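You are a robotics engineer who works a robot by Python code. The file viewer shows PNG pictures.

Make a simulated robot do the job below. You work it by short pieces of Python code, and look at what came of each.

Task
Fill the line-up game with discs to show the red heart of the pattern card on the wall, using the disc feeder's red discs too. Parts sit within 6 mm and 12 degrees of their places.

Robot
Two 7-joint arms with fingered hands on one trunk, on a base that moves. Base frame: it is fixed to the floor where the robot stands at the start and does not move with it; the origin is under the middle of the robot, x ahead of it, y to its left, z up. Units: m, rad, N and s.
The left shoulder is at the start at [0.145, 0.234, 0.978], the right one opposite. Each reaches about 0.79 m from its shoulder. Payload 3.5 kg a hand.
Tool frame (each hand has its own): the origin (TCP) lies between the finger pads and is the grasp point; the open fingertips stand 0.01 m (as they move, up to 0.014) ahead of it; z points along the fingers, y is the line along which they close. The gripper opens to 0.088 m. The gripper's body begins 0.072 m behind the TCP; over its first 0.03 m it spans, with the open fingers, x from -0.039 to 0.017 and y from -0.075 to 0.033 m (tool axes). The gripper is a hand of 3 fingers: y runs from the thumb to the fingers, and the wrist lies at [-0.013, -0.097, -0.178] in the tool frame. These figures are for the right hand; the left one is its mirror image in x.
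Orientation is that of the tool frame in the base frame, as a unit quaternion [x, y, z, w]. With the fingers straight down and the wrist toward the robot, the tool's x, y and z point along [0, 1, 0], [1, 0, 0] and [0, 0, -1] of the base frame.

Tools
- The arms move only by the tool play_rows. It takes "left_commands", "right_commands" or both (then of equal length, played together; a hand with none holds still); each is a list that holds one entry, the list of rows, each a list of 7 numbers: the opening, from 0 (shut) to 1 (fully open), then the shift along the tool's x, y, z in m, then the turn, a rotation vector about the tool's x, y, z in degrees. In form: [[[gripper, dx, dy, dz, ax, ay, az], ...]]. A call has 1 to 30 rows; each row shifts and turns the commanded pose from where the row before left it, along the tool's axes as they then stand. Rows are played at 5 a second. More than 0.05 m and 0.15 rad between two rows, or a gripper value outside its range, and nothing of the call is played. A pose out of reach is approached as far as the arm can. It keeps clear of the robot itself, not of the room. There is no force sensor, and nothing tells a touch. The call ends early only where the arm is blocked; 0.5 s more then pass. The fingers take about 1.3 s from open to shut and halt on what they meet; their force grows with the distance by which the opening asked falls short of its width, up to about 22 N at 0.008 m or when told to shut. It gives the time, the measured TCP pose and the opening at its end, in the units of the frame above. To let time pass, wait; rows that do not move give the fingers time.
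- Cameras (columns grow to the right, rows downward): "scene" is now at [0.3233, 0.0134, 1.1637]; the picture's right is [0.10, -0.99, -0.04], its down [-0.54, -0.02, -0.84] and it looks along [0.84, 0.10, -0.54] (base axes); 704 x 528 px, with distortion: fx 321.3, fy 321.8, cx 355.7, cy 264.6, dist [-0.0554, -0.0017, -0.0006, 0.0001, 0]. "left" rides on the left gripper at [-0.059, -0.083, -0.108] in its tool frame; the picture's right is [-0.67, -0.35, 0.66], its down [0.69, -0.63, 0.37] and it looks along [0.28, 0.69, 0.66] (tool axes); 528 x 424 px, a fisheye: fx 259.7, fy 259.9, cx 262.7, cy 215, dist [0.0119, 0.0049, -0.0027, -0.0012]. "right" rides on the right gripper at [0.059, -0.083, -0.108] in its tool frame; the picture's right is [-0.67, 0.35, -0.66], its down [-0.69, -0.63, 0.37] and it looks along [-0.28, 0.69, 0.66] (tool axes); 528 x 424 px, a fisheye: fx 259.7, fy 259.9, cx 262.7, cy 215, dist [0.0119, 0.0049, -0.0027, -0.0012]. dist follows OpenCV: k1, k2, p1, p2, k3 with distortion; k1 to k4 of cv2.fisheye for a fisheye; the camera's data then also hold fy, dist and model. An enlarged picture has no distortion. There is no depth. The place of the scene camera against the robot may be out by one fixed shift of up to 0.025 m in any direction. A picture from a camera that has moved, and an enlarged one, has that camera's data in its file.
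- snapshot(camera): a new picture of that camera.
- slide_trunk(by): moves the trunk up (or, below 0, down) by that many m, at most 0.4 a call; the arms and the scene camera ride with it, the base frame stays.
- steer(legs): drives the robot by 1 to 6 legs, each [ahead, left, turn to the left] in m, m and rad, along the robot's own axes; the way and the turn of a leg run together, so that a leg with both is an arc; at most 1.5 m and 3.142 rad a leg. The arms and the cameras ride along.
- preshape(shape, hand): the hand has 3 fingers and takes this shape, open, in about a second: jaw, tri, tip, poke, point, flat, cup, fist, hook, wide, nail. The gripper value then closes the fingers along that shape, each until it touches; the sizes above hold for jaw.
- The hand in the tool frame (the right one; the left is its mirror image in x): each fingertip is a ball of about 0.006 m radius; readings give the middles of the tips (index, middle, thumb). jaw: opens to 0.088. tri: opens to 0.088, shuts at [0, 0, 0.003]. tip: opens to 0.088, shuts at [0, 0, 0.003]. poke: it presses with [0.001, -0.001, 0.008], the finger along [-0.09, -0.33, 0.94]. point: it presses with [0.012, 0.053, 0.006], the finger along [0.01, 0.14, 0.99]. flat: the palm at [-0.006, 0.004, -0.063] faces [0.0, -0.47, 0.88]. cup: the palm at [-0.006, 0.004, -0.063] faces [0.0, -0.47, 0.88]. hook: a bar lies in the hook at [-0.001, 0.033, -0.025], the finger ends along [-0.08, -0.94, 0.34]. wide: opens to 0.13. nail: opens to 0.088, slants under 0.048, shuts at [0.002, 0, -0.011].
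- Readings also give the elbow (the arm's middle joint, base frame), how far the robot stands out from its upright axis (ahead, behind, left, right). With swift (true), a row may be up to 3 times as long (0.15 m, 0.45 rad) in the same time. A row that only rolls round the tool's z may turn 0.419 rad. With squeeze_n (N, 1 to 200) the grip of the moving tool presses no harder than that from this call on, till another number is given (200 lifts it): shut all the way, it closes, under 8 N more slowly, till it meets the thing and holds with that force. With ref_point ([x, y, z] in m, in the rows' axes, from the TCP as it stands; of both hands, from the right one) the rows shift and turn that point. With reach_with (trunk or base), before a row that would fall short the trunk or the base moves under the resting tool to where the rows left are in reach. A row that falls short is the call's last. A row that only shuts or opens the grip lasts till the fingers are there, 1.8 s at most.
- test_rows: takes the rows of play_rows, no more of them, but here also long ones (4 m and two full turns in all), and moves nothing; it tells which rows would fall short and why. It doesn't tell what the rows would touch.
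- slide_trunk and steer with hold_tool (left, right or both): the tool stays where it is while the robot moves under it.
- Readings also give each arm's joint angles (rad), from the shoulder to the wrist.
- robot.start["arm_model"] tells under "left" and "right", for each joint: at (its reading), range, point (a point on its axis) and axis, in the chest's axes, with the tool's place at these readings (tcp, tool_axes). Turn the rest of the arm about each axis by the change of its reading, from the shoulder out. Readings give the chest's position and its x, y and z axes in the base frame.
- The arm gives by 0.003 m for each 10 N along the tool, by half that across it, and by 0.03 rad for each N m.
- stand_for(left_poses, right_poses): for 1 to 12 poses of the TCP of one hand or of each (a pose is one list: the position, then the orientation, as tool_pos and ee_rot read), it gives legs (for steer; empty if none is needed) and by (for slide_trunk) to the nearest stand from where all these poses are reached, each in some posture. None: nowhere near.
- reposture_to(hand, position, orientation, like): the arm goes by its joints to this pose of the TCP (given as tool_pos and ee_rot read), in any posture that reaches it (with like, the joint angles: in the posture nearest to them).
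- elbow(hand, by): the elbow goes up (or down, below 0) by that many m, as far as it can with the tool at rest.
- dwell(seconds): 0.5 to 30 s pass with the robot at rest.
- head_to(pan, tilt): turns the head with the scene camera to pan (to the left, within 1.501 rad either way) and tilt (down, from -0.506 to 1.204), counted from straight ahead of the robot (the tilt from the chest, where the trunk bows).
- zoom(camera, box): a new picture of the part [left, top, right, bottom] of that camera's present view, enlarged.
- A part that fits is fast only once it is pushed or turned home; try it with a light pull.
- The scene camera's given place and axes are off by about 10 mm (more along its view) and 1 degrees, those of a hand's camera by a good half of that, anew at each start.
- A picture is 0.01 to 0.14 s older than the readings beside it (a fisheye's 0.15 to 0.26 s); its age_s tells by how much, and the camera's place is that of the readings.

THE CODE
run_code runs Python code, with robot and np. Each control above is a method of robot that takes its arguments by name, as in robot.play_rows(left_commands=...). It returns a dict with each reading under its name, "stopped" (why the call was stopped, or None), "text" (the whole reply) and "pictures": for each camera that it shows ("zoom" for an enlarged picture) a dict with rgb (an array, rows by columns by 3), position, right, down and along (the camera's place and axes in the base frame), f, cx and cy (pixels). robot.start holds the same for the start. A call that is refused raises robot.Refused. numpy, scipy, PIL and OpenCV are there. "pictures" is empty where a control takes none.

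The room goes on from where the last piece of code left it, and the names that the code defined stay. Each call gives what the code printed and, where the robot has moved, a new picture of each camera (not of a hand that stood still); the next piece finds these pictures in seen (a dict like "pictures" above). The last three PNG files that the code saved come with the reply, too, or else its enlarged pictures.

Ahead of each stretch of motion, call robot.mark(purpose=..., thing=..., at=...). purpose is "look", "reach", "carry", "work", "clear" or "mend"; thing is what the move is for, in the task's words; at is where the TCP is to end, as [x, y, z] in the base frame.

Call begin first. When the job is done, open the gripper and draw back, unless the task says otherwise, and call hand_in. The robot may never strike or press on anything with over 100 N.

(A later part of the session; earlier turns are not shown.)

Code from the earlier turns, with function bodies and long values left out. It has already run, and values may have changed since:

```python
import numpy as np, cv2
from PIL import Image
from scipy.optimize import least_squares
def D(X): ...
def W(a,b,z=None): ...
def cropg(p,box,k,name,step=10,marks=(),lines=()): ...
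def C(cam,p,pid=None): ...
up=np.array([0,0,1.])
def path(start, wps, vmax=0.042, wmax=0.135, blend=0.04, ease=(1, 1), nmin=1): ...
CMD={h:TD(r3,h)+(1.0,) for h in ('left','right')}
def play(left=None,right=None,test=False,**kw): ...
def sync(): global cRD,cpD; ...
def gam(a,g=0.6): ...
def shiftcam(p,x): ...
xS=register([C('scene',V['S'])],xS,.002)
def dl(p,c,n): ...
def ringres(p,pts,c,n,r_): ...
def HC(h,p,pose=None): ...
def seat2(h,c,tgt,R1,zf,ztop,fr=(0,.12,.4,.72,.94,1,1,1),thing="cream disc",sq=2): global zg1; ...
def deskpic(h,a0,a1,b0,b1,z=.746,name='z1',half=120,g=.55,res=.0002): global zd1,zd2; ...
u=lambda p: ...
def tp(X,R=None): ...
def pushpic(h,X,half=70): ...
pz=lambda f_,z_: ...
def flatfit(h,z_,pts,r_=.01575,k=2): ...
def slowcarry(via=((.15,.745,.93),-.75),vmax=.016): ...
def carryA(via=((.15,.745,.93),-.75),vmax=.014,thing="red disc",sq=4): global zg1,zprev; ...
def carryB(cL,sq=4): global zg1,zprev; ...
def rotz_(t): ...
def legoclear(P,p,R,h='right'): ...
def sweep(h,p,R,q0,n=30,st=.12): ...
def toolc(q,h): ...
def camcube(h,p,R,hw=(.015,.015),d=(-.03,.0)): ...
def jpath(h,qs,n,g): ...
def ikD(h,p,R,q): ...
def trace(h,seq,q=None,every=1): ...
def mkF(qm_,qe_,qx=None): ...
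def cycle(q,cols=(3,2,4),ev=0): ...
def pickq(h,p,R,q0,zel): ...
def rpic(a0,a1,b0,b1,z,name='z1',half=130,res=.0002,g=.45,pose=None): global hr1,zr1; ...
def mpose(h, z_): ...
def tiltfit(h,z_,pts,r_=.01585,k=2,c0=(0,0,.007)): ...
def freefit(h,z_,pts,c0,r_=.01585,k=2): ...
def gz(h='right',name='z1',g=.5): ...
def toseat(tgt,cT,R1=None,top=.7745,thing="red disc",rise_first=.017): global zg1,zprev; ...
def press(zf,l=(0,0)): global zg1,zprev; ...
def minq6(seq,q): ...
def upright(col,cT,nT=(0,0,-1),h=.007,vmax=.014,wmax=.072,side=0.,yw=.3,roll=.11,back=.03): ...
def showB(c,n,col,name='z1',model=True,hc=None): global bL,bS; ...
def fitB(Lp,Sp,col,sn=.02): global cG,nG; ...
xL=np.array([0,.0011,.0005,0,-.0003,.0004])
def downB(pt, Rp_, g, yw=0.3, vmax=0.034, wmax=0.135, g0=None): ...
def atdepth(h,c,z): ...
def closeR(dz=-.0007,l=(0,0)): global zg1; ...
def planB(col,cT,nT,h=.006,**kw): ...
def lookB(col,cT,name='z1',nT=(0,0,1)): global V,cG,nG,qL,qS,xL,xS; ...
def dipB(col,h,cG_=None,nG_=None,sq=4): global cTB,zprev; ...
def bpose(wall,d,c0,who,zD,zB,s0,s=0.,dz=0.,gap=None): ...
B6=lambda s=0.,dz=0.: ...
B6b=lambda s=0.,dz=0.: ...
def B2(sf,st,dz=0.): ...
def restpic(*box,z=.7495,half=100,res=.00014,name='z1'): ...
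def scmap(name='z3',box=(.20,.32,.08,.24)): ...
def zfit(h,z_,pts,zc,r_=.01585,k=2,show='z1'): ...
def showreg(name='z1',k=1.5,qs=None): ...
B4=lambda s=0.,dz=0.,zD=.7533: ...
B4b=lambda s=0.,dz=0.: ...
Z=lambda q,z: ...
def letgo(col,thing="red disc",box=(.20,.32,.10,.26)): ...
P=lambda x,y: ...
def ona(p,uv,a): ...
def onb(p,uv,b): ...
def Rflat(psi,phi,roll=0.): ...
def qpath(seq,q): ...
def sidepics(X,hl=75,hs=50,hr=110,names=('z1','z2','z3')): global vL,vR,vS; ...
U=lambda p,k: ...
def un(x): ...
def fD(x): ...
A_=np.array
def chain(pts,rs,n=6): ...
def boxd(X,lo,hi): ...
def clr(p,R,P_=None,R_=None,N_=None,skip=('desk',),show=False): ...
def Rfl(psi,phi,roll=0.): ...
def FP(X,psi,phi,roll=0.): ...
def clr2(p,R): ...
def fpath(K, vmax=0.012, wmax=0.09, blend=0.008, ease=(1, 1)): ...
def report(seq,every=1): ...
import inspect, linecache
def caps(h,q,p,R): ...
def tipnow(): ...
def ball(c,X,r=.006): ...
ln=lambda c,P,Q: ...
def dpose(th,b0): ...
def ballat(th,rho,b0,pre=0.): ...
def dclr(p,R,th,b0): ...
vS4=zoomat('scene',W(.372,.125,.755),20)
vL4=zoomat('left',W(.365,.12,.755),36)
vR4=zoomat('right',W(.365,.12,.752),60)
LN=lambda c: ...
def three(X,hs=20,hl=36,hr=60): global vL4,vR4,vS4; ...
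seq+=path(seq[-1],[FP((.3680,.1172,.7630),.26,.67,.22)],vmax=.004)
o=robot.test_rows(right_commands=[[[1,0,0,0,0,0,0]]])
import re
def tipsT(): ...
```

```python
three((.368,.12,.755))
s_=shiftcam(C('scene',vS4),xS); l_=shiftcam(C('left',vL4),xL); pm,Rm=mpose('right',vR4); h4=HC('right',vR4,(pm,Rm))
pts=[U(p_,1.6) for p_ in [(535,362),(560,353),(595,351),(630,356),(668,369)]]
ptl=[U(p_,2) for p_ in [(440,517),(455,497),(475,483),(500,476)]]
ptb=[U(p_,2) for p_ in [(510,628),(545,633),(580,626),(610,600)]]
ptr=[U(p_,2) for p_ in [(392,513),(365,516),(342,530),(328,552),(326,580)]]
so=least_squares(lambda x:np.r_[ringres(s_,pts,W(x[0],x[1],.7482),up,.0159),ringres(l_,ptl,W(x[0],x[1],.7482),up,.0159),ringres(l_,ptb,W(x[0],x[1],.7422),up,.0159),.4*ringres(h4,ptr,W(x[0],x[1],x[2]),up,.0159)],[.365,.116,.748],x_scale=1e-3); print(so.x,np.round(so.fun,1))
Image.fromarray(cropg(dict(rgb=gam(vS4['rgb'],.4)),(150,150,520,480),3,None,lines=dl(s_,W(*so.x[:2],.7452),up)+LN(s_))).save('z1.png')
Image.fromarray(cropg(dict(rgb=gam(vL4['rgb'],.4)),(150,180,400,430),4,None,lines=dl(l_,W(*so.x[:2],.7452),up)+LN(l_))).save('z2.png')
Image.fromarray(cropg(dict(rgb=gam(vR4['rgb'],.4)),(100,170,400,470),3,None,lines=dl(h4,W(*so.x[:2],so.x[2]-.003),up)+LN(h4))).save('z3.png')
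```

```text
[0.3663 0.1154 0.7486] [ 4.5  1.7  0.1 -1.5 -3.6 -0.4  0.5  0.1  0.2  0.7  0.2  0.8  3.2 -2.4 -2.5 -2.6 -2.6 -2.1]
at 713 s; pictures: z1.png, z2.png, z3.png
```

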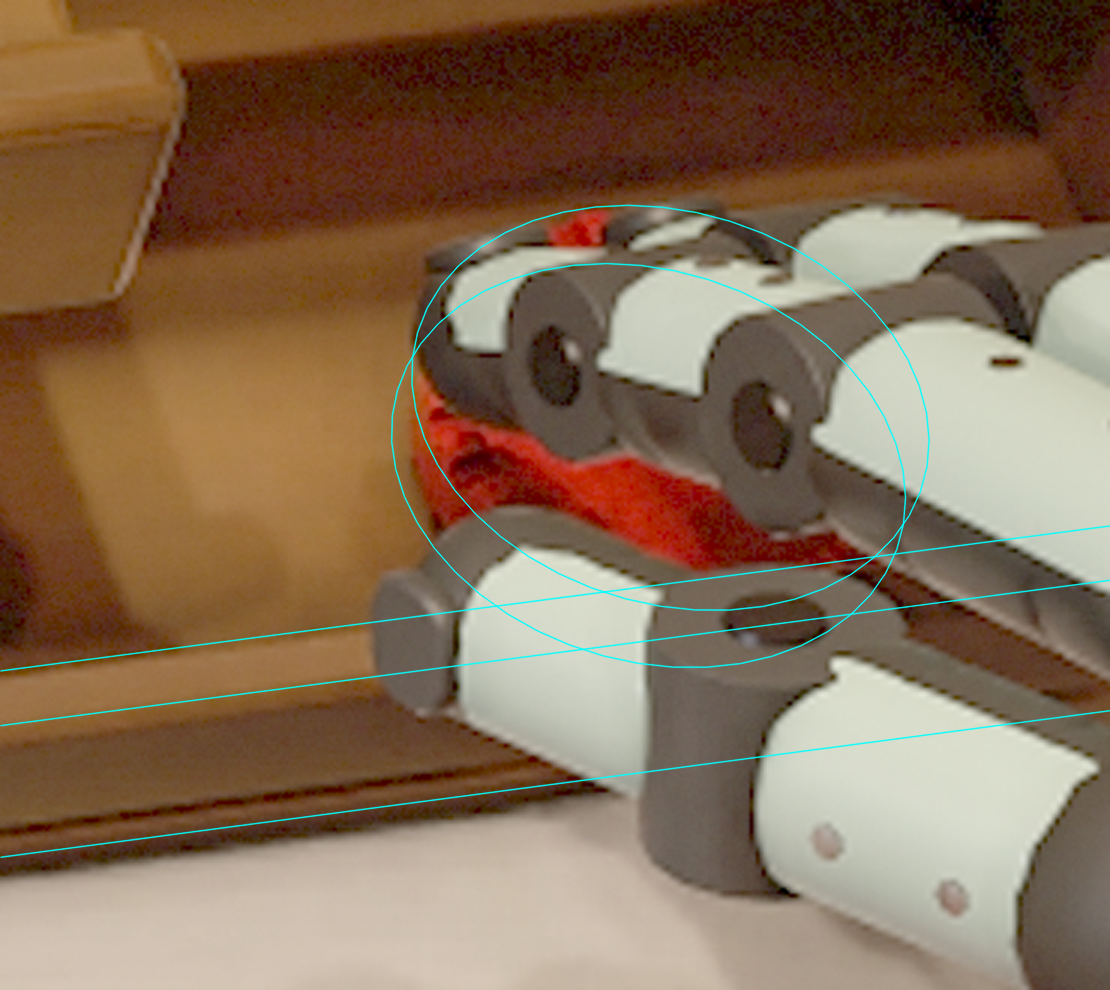

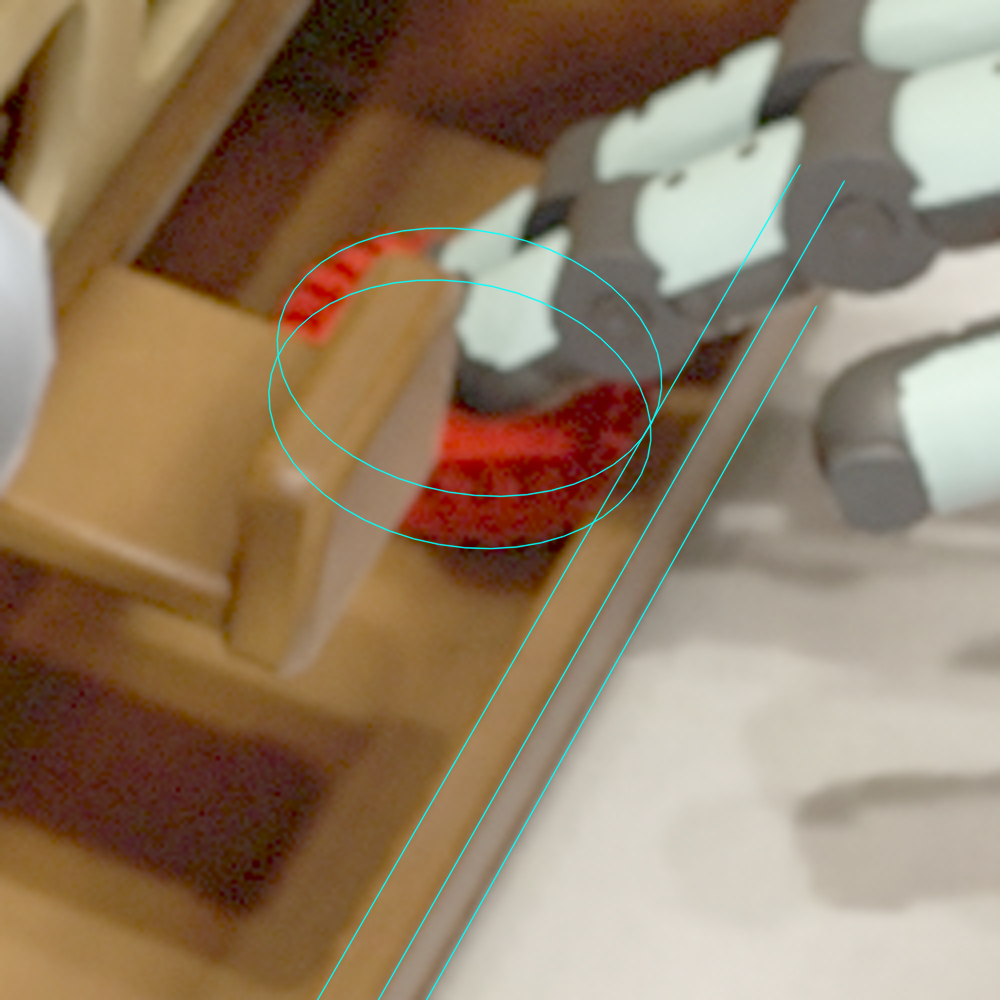

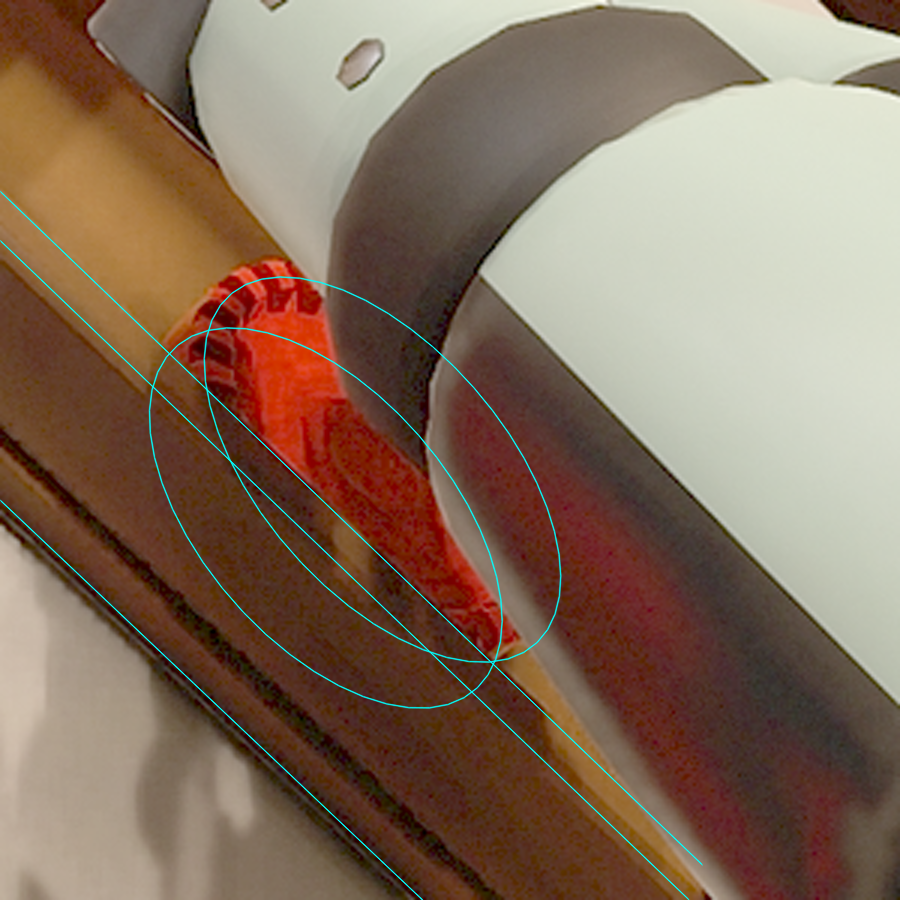

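```python
b0=.1160
seq=fpath([((.380,b0,.7628),.26,.66,.22),((.3875,b0,.7603),.26,.66,.22),((.392,b0,.7555),.26,.66,.22),((.3925,b0,.7515),.26,.68,.22),((.3895,b0,.7505),.26,.77,.22),((.3850,b0,.7503),.26,.85,.22)],vmax=.004,wmax=.025,blend=.002)
report(seq,2)
robot.mark(purpose='mend',thing='red disc in the catch tray of the line-up game',at=[float(v) for v in W(*seq[-1][0])])
o=play(right=seq); tipnow()
three((.368,.12,.755))
```

```text
0 [0.3693 0.1171 0.763 ]    lip 13.1(index), slider 14.9(middle), cheekR 18.2(middle), tab 22.0(index), stem 22.1(index)
2 [0.3769 0.1163 0.7629]    slider 9.1(middle), cheekR 15.7(middle), lip 17.4(index), frame 17.6(middle), tab 17.7(thumb)
4 [0.3846 0.116  0.7613]    slider 5.1(middle), tab 11.3(thumb), stem 12.1(thumb), frame 13.5(middle), cheekR 13.9(middle)
6 [0.3909 0.116  0.7567]    slider 4.1(middle), tab 7.0(thumb), stem 7.6(thumb), cheekR 12.0(middle), frame 12.6(middle)
8 [0.392  0.116  0.7513]    slider 6.2(middle), tab 6.5(thumb), stem 7.0(thumb), cheekR 10.9(middle), desk 14.3(middle)
10 [0.3904 0.116  0.7508]    tab 5.9(thumb), slider 6.2(middle), stem 6.4(thumb), cheekR 11.8(middle), desk 14.1(middle)
12 [0.3881 0.116  0.7504]    tab 5.7(thumb), stem 6.2(thumb), slider 6.5(middle), cheekR 13.0(middle), desk 14.1(middle)
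14 [0.3855 0.116  0.7503]    tab 5.9(thumb), stem 6.5(thumb), slider 7.3(middle), desk 14.3(middle), cheekR 14.3(middle)
15 [0.385  0.116  0.7503]    tab 5.9(thumb), stem 6.6(thumb), slider 7.4(middle), desk 14.3(middle), cheekR 14.4(middle)
right 16 rows lego 0.026 margin 0.97 dq 0.06 err 0.0002 [ 1.06  1.   -1.59  1.32  1.35 -0.46  0.8 ] elbow [ 0.02 -0.02  1.12]
right t=717.7 [0.2958 0.1178 0.7472] err [ 1.8  1.1 -1.4] open 0.0807 tips [0.01, 0.0809, -0.0214] [0.034, 0.048, -0.04] q [ 1.09  0.99 -1.64  1.3   1.38 -0.42  0.78]
tips [[0.3778, 0.1342, 0.7578], [0.388, 0.1175, 0.7495], [0.3462, 0.1516, 0.7843]] defl [ 0.2  1.2 -0.5] [0. 0. 0.] [0. 0. 0.]
    tab 4.2(thumb), stem 4.9(thumb), slider 6.7(middle), desk 13.1(middle), cheekR 14.9(middle)
at 720 s; pictures: scene, right, z1.png, z2.png, z3.png
```

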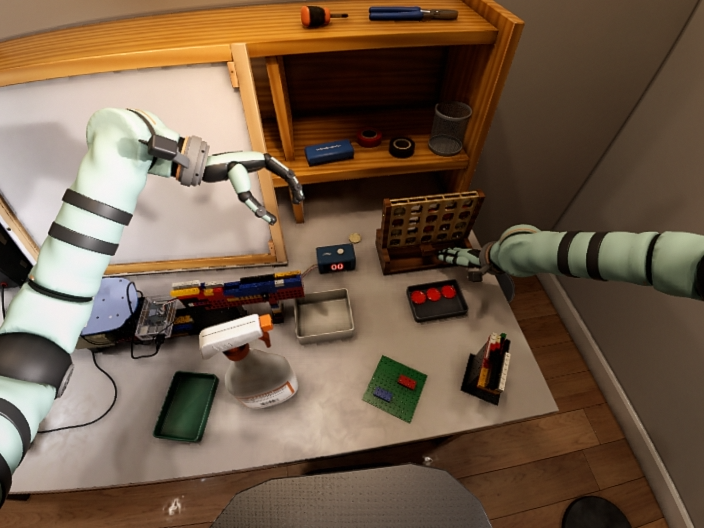

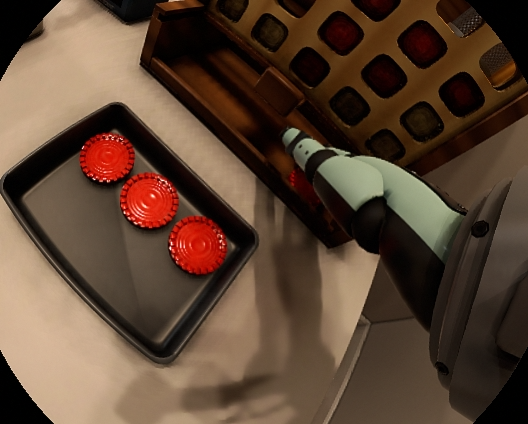

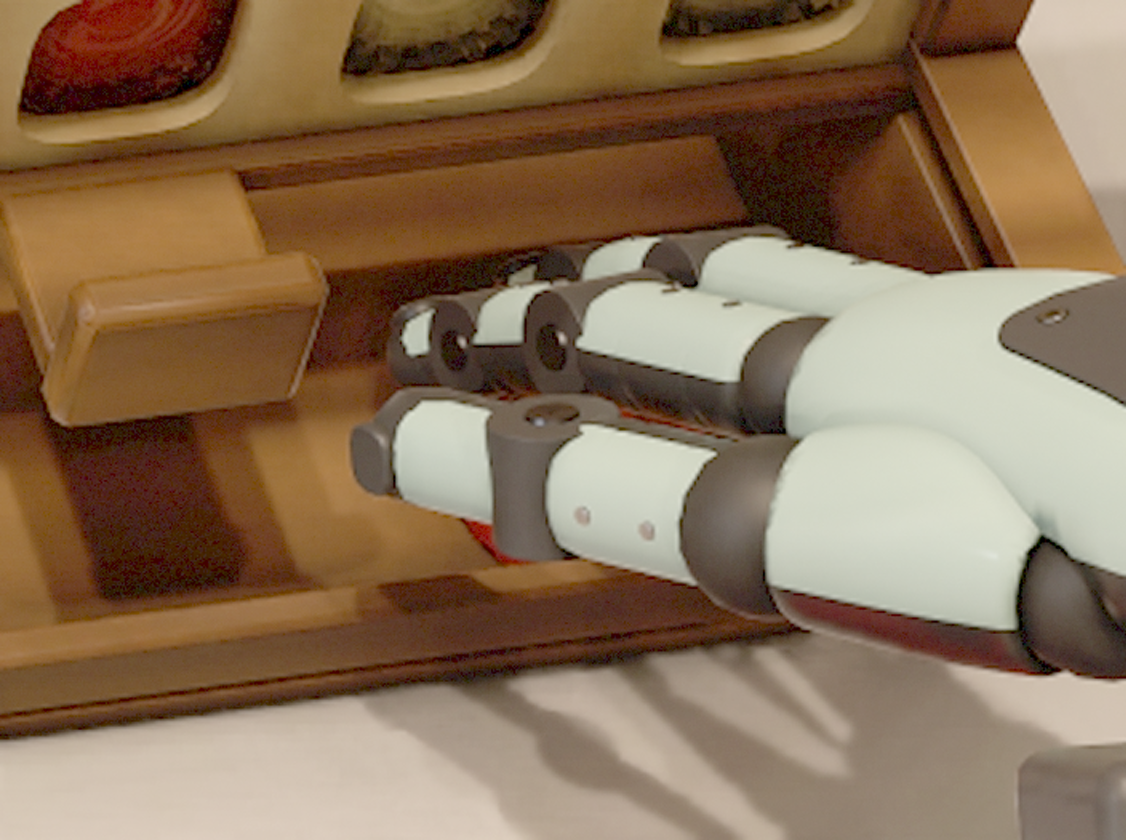

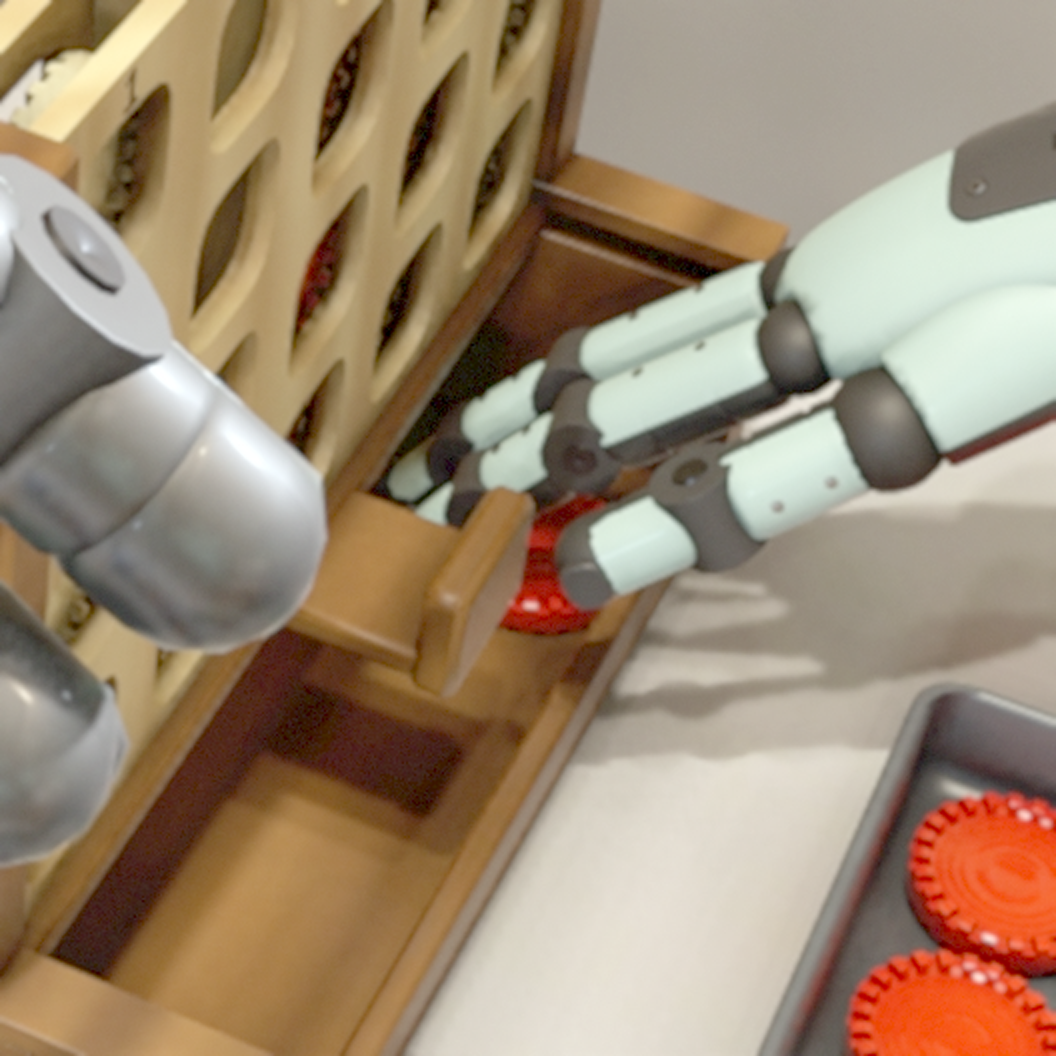

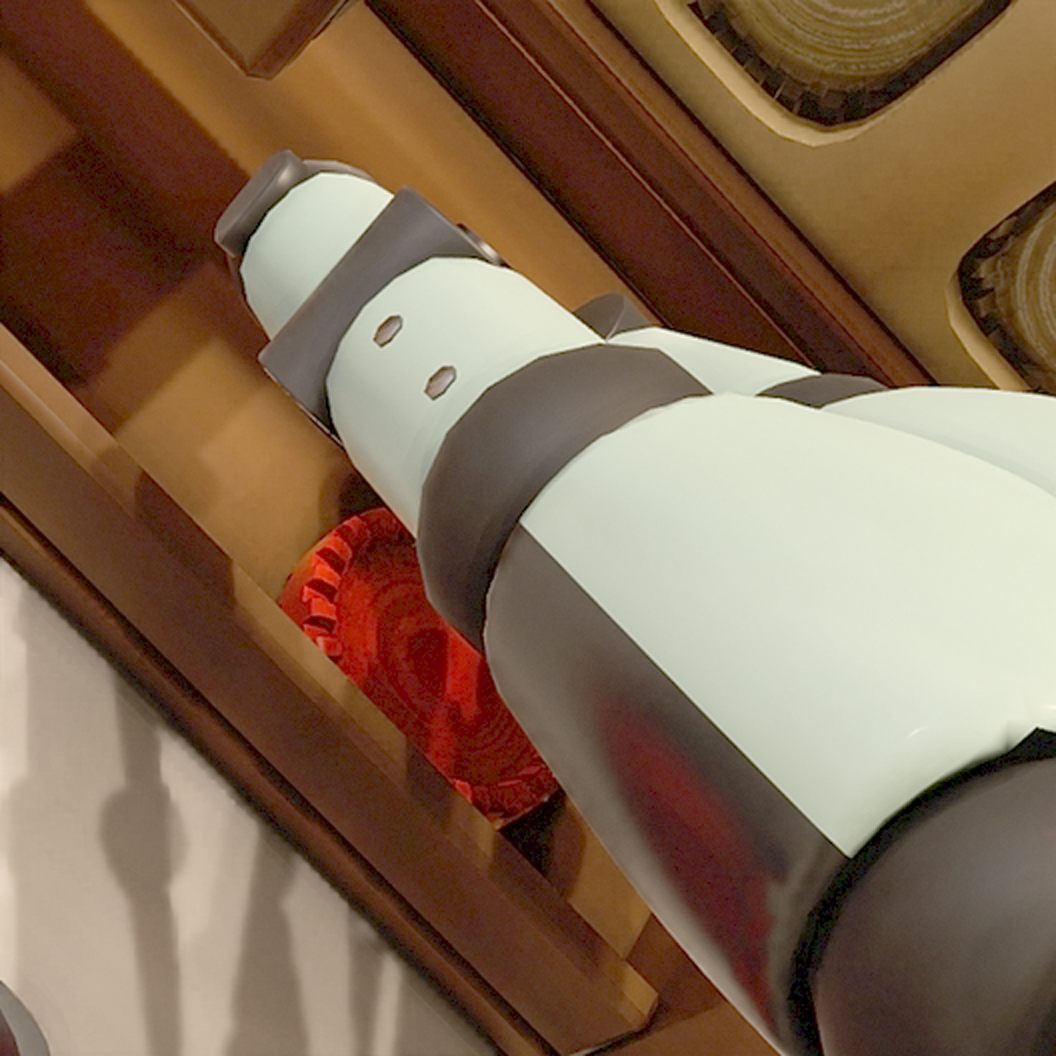

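```python
TR=[(10,.3874,.7553,.78),(20,.3859,.7610,.69),(30,.3834,.7661,.60),(40,.3801,.7705,.54),(50,.3755,.7742,.52),(60,.3705,.7768,.52),(75,.3635,.7793,.53),(90,.3568,.7800,.55),(96,.3540,.7804,.56)]
K=[((a-.0032*np.cos(np.radians(t)),.1158,z-.0028*np.sin(np.radians(t))),.26,ph,.24) for t,a,z,ph in TR]
seq=fpath(K,vmax=.003,wmax=.028,blend=.001)
report(seq,2)
robot.mark(purpose='mend',thing='red disc: stand it up against the front lip of the catch tray',at=[float(v) for v in W(*seq[-1][0])])
o=play(right=seq); tipnow()
three((.358,.12,.762))
```

```text
0 [0.3849 0.116  0.7508]    tab 6.1(thumb), stem 6.8(thumb), slider 7.5(middle), cheekR 14.3(middle), desk 14.8(middle)
2 [0.3844 0.1158 0.754 ]    slider 7.2(middle), tab 7.6(thumb), stem 8.3(thumb), cheekR 13.9(middle), frame 15.6(middle)
4 [0.3836 0.1158 0.7572]    slider 7.0(middle), tab 9.6(thumb), stem 10.4(thumb), cheekR 13.8(middle), frame 15.5(middle)
6 [0.3828 0.1158 0.7603]    slider 6.6(middle), tab 11.8(thumb), stem 12.6(thumb), cheekR 14.1(middle), frame 15.1(middle)
8 [0.3814 0.1158 0.7631]    slider 6.5(middle), cheekR 14.0(middle), tab 14.3(thumb), frame 14.9(middle), stem 15.2(thumb)
10 [0.3795 0.1158 0.7662]    slider 5.9(middle), frame 14.4(middle), cheekR 14.5(middle), tab 17.3(thumb), stem 18.2(thumb)
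12 [0.3763 0.1158 0.7698]    slider 6.8(middle), frame 15.2(middle), cheekR 15.4(middle), lego 18.2(cam), tab 21.2(thumb)
14 [0.3715 0.1158 0.773 ]    slider 8.6(middle), lego 12.8(cam), frame 17.0(middle), cheekR 17.1(middle), lip 22.2(index)
16 [0.3662 0.1158 0.7753]    lego 9.5(cam), slider 11.4(middle), cheekR 18.4(middle), frame 19.7(middle), lip 21.1(middle)
18 [0.3607 0.1158 0.7768]    lego 7.3(cam), slider 15.6(middle), lip 19.3(middle), cheekR 19.9(middle), tab 22.7(index)
20 [0.3552 0.1158 0.7775]    lego 6.8(cam), lip 18.0(middle), slider 20.5(middle), cheekR 21.5(middle), tab 23.7(index)
21 [0.3543 0.1158 0.7776]    lego 6.9(cam), lip 17.9(middle), slider 21.4(middle), cheekR 21.8(middle), tab 24.0(index)
right 22 rows lego 0.002 margin 0.93 dq 0.08 err 0.0002 [ 0.6   1.07 -1.1   1.54  0.59 -0.36  1.15] elbow [-0.06 -0.05  1.06]
right t=725.6 [0.2675 0.1195 0.751 ] err [ 0.2  0.5 -0.3] open 0.0807 tips [0.01, 0.0809, -0.0214] [0.034, 0.048, -0.04] q [ 0.6   1.06 -1.09  1.53  0.61 -0.36  1.12]
tips [[0.3437, 0.1328, 0.7845], [0.3545, 0.1168, 0.7767], [0.3061, 0.1487, 0.8031]] defl [ 0.4 -0.1  0.4] [0. 0. 0.] [0. 0. 0.]
    lego 7.3(cam), lip 17.4(middle), slider 21.3(middle), cheekR 22.1(middle), tab 23.4(index)
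at 726 s; pictures: scene, right, z1.png, z2.png, z3.png
```

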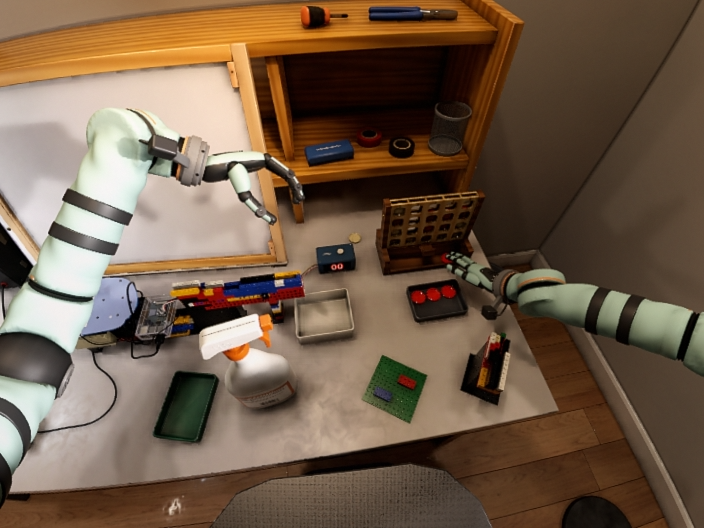

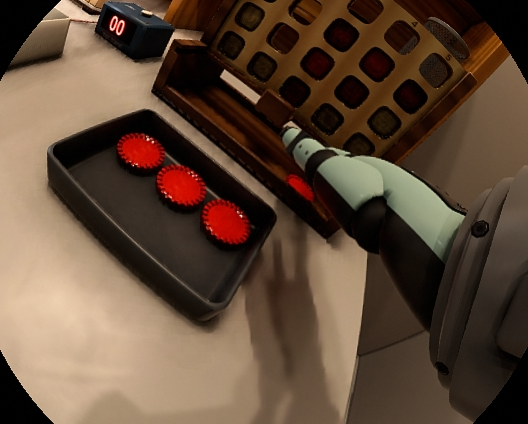

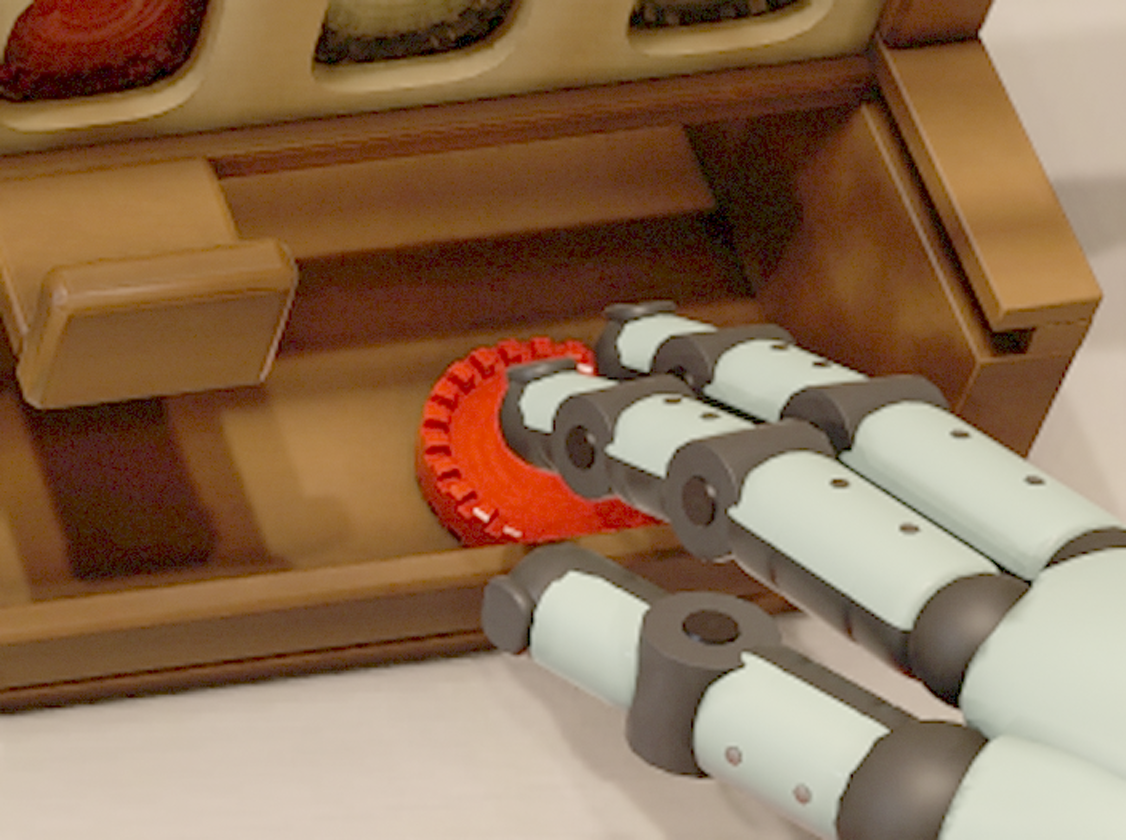

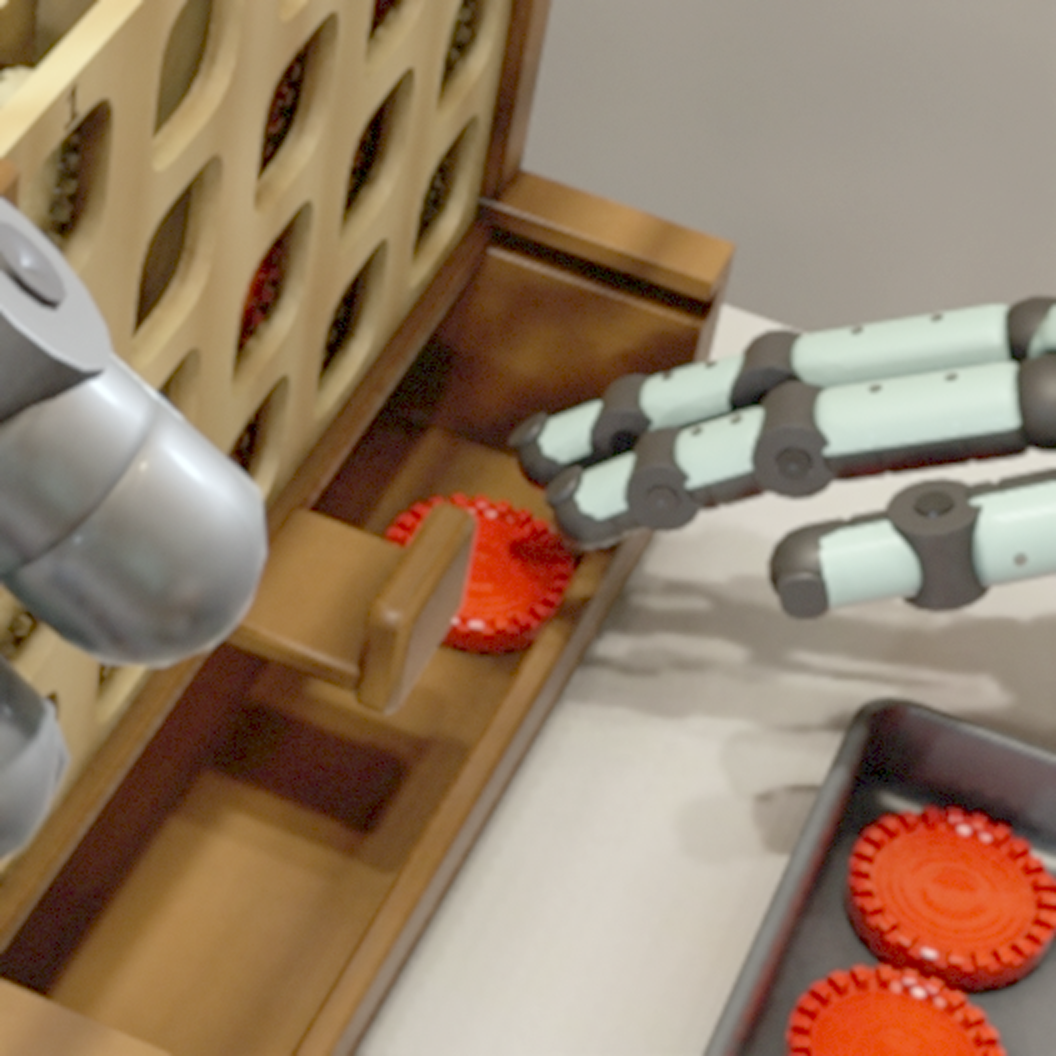

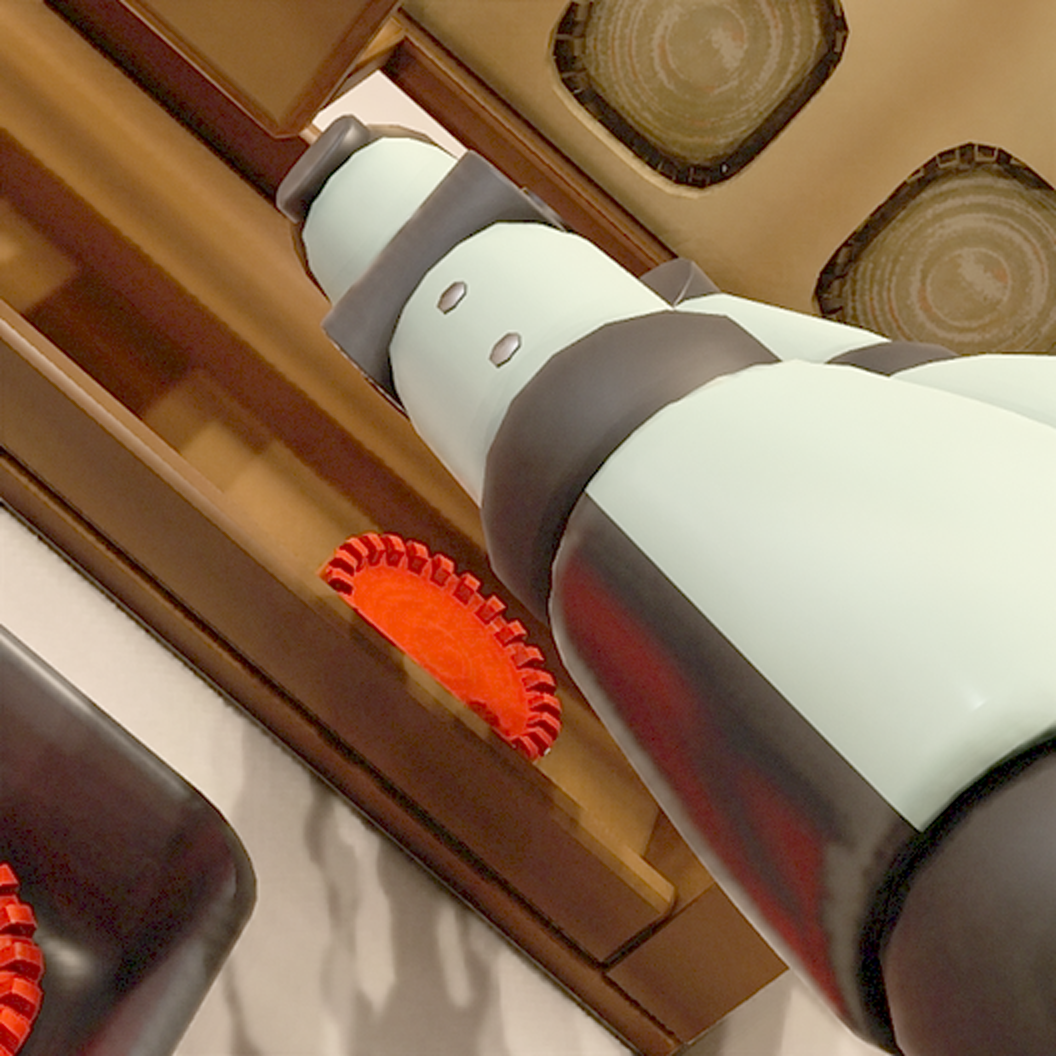

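```python
ks=sorted([k for k in linecache.cache if k.startswith('code')],key=lambda s:int(s[4:]))
s_=shiftcam(C('scene',vS4),xS); l_=shiftcam(C('left',vL4),xL); pm,Rm=mpose('right',vR4); h4=HC('right',vR4,(pm,Rm))
pts=[U(p_,1.6) for p_ in [(423,440),(424,415),(434,388),(452,365),(478,348),(510,339),(545,337),(580,342)]]
ptl=[U(p_,2) for p_ in [(386,532),(402,513),(425,500),(455,494),(490,497),(525,508),(555,527),(574,560)]]
ptr=[U(p_,2) for p_ in [(328,560),(345,540),(372,532),(405,536),(440,550),(478,575),(515,612),(545,655),(560,700),(556,738)]]
so=least_squares(lambda x:np.r_[ringres(s_,pts,W(x[0],x[1],.7482),up,.0157),ringres(l_,ptl,W(x[0],x[1],.7482),up,.0157)],[.365,.116],x_scale=1e-3); print(so.x,np.round(so.fun,1))
so=least_squares(lambda x:ringres(h4,ptr,W(x[0],x[1],.7485),up,.0157),[.365,.116],x_scale=1e-3); print(so.x,np.round(so.fun,1))
b0=.1160
K=[((.374,b0,.769),.28,.61,.22),((.3875,b0,.7600),.29,.66,.22),((.392,b0,.7553),.29,.68,.22),((.3925,b0,.7515),.29,.74,.22),((.3900,b0,.7503),.29,.86,.22)]
s1=fpath(K,vmax=.005,wmax=.03,blend=.002,ease=(1,0))
K2=[(.3865,.7500,.88),(.3835,.7500,.88),(.3822,.7520,.85),(.3815,.7550,.80),(.3807,.7580,.745),(.3795,.7610,.69),(.3780,.7637,.64),(.3762,.7660,.60),(.3745,.7677,.58),(.3738,.7683,.575)]
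s2=[FP((a,b0,z),.28,ph,.23) for a,z,ph in K2]
report(s1+s2,1)
for (a,z,ph) in K2[1:]:
    X=A_([a,b0,z])+.004*A_([np.sin(ph),0,np.cos(ph)]); print(np.round(X,4),end=''); clr(*FP(X,.28,ph-.04,.23)[:2],show=True)
```

```text
[0.3652 0.1155] [-0.3  0.7  1.1  0.5 -0.2 -0.1 -0.3 -0.6 -1.3 -0.1  0.4  0.8  1.5  1.4  0.5 -0. ]
[0.3671 0.117 ] [-4.7 -0.9  1.   0.6 -0.3 -1.1 -1.1 -1.4 -1.1 -2.7]
0 [0.3558 0.1158 0.777 ]    lego 8.0(cam), lip 17.7(middle), slider 20.2(middle), cheekR 21.3(middle), tab 23.5(index)
1 [0.3598 0.1159 0.7752]    lego 11.5(cam), slider 17.0(middle), lip 17.5(middle), cheekR 20.0(middle), tab 22.8(index)
2 [0.3643 0.1159 0.7733]    slider 14.1(middle), lego 15.5(cam), lip 18.3(middle), cheekR 18.7(middle), frame 22.5(middle)
3 [0.3687 0.1159 0.7713]    slider 11.5(middle), cheekR 17.5(middle), lip 19.8(middle), lego 19.8(cam), frame 19.9(middle)
4 [0.3732 0.116  0.7693]    slider 8.9(middle), cheekR 16.0(middle), frame 17.2(middle), lip 19.9(index), stem 22.8(index)
5 [0.3773 0.116  0.7668]    slider 6.6(middle), cheekR 15.0(middle), frame 15.0(middle), tab 19.6(thumb), lip 20.1(index)
6 [0.3814 0.116  0.7641]    slider 5.6(middle), cheekR 13.5(middle), frame 14.0(middle), tab 15.9(thumb), stem 16.8(thumb)
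7 [0.3854 0.116  0.7614]    slider 4.6(middle), cheekR 12.3(middle), tab 12.5(thumb), frame 13.0(middle), stem 13.2(thumb)
8 [0.3892 0.116  0.7583]    slider 4.0(middle), tab 9.6(thumb), stem 10.2(thumb), cheekR 11.2(middle), frame 12.4(middle)
9 [0.3919 0.116  0.7551]    slider 3.9(middle), tab 7.6(thumb), stem 8.2(thumb), cheekR 10.2(middle), frame 12.3(middle)
10 [0.3923 0.116  0.7532]    slider 4.0(middle), tab 7.0(thumb), stem 7.4(thumb), cheekR 10.2(middle), frame 12.4(middle)
11 [0.3924 0.116  0.7516]    slider 4.1(middle), tab 6.5(thumb), stem 6.9(thumb), cheekR 10.4(middle), frame 12.6(middle)
12 [0.3918 0.116  0.7512]    slider 3.8(middle), tab 6.0(thumb), stem 6.4(thumb), cheekR 11.1(middle), frame 12.3(middle)
13 [0.3912 0.116  0.7509]    slider 3.5(middle), tab 5.5(thumb), stem 5.9(thumb), cheekR 11.9(middle), frame 12.0(middle)
14 [0.3906 0.116  0.7506]    slider 3.3(middle), tab 5.1(thumb), stem 5.5(thumb), frame 11.6(middle), cheekR 12.7(middle)
15 [0.39   0.116  0.7503]    slider 3.0(middle), tab 4.7(thumb), stem 5.1(thumb), frame 11.3(middle), cheekR 13.5(middle)
16 [0.3865 0.116  0.75  ]    tab 5.0(thumb), slider 5.3(middle), stem 5.5(thumb), frame 13.7(middle), desk 14.2(middle)
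17 [0.3835 0.116  0.75  ]    tab 6.8(thumb), stem 7.5(thumb), slider 7.8(middle), desk 14.2(middle), cheekR 14.2(middle)
18 [0.3822 0.116  0.752 ]    slider 8.5(middle), tab 8.6(thumb), stem 9.4(thumb), cheekR 14.1(middle), lip 15.9(index)
19 [0.3815 0.116  0.755 ]    slider 8.6(middle), tab 10.7(thumb), stem 11.5(thumb), cheekR 14.0(middle), lip 16.5(index)
20 [0.3807 0.116  0.758 ]    slider 8.5(middle), tab 13.0(thumb), stem 13.8(thumb), cheekR 14.2(middle), frame 16.9(middle)
21 [0.3795 0.116  0.761 ]    slider 8.2(middle), cheekR 14.0(middle), tab 15.5(thumb), stem 16.4(thumb), frame 16.7(middle)
22 [0.378  0.116  0.7637]    slider 8.0(middle), cheekR 14.3(middle), frame 16.4(middle), tab 18.2(thumb), lip 18.4(index)
23 [0.3762 0.116  0.766 ]    slider 8.3(middle), cheekR 15.0(middle), frame 16.7(middle), lip 18.8(index), tab 20.8(thumb)
24 [0.3745 0.116  0.7677]    slider 8.9(middle), cheekR 15.3(middle), frame 17.3(middle), lip 19.1(index), lego 20.8(cam)
25 [0.3738 0.116  0.7683]    slider 9.2(middle), cheekR 15.4(middle), frame 17.6(middle), lip 19.2(index), lego 19.5(cam)
right 26 rows lego 0.003 margin 0.76 dq 0.19 err 0.0002 [ 0.75  1.04 -1.28  1.42  0.62 -0.27  1.15] elbow [-0.03 -0.04  1.07]
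[0.3866 0.116  0.7525]    slider 5.1(middle), tab 6.0(thumb), stem 6.6(thumb), frame 13.4(middle), cheekR 14.0(middle)
[0.3852 0.116  0.7546]    slider 5.6(middle), tab 7.7(thumb), stem 8.4(thumb), cheekR 13.9(middle), frame 14.1(middle)
[0.3844 0.116  0.7578]    slider 5.5(middle), tab 9.7(thumb), stem 10.4(thumb), cheekR 13.7(middle), frame 14.0(middle)
[0.3834 0.116  0.7609]    slider 5.3(middle), tab 11.9(thumb), stem 12.7(thumb), frame 13.8(middle), cheekR 13.9(middle)
[0.382  0.116  0.7641]    slider 5.0(middle), frame 13.4(middle), cheekR 13.8(middle), tab 14.5(thumb), stem 15.4(thumb)
[0.3804 0.116  0.7669]    slider 4.5(middle), frame 13.0(middle), cheekR 14.0(middle), tab 17.2(thumb), stem 18.1(thumb)
[0.3785 0.116  0.7693]    slider 5.1(middle), frame 13.4(middle), cheekR 14.8(middle), tab 19.8(thumb), stem 20.8(thumb)
[0.3767 0.116  0.771 ]    slider 5.6(middle), frame 14.0(middle), cheekR 15.0(middle), lego 17.9(cam), tab 21.9(thumb)
[0.376  0.116  0.7717]    slider 5.8(middle), frame 14.3(middle), cheekR 15.2(middle), lego 16.7(cam), tab 22.6(thumb)
at 726 s; pictures: none, as the robot has not moved
```

```python
b0=.1163
K=[((.374,b0,.769),.28,.61,.22),((.3875,b0,.7605),.29,.65,.22),((.3925,b0,.7558),.29,.67,.22),((.3932,b0,.7518),.29,.72,.22),((.3905,b0,.7504),.29,.83,.22)]
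s1=fpath(K,vmax=.005,wmax=.03,blend=.002,ease=(1,0))
K2=[(.3872,.7501,.85),(.3840,.7501,.85),(.3826,.7516,.84),(.3819,.7540,.81),(.3813,.7565,.775),(.3805,.7590,.74),(.3794,.7613,.705),(.3781,.7635,.67),(.3766,.7654,.64),(.3750,.7670,.615),(.3740,.7679,.60)]
s2=[FP((a,b0,z),.285,ph,.225) for a,z,ph in K2]
print(len(s1+s2),min(clr(p,R) for p,R,_ in s1+s2)); sync(); trace('right',s1+s2,None,0)
robot.mark(purpose='mend',thing='red disc: stand it up against the front lip of the catch tray',at=[float(v) for v in W(*s2[-1][0])])
o=play(right=s1+s2); tipnow()
three((.362,.12,.758))
```

```text
26 0.0035061911409289687
right 26 rows lego 0.003 margin 0.76 dq 0.13 err 0.0002 [ 0.79  1.05 -1.32  1.42  0.69 -0.28  1.11] elbow [-0.03 -0.04  1.08]
right t=731.2 [0.2856 0.1151 0.7427] err [-0.5 -0.9 -1.9] open 0.0807 tips [0.01, 0.0809, -0.0214] [0.034, 0.048, -0.04] q [ 0.81  1.05 -1.35  1.41  0.69 -0.26  1.11]
tips [[0.3623, 0.1323, 0.7731], [0.3735, 0.1166, 0.7653], [0.3248, 0.147, 0.7927]] defl [ 0.4 -0.1  0.4] [0. 0. 0.] [0. 0. 0.]
    slider 10.5(middle), cheekR 15.0(middle), lip 17.0(index), frame 18.9(middle), lego 21.8(cam)
at 731 s; pictures: scene, right, z1.png, z2.png, z3.png
```

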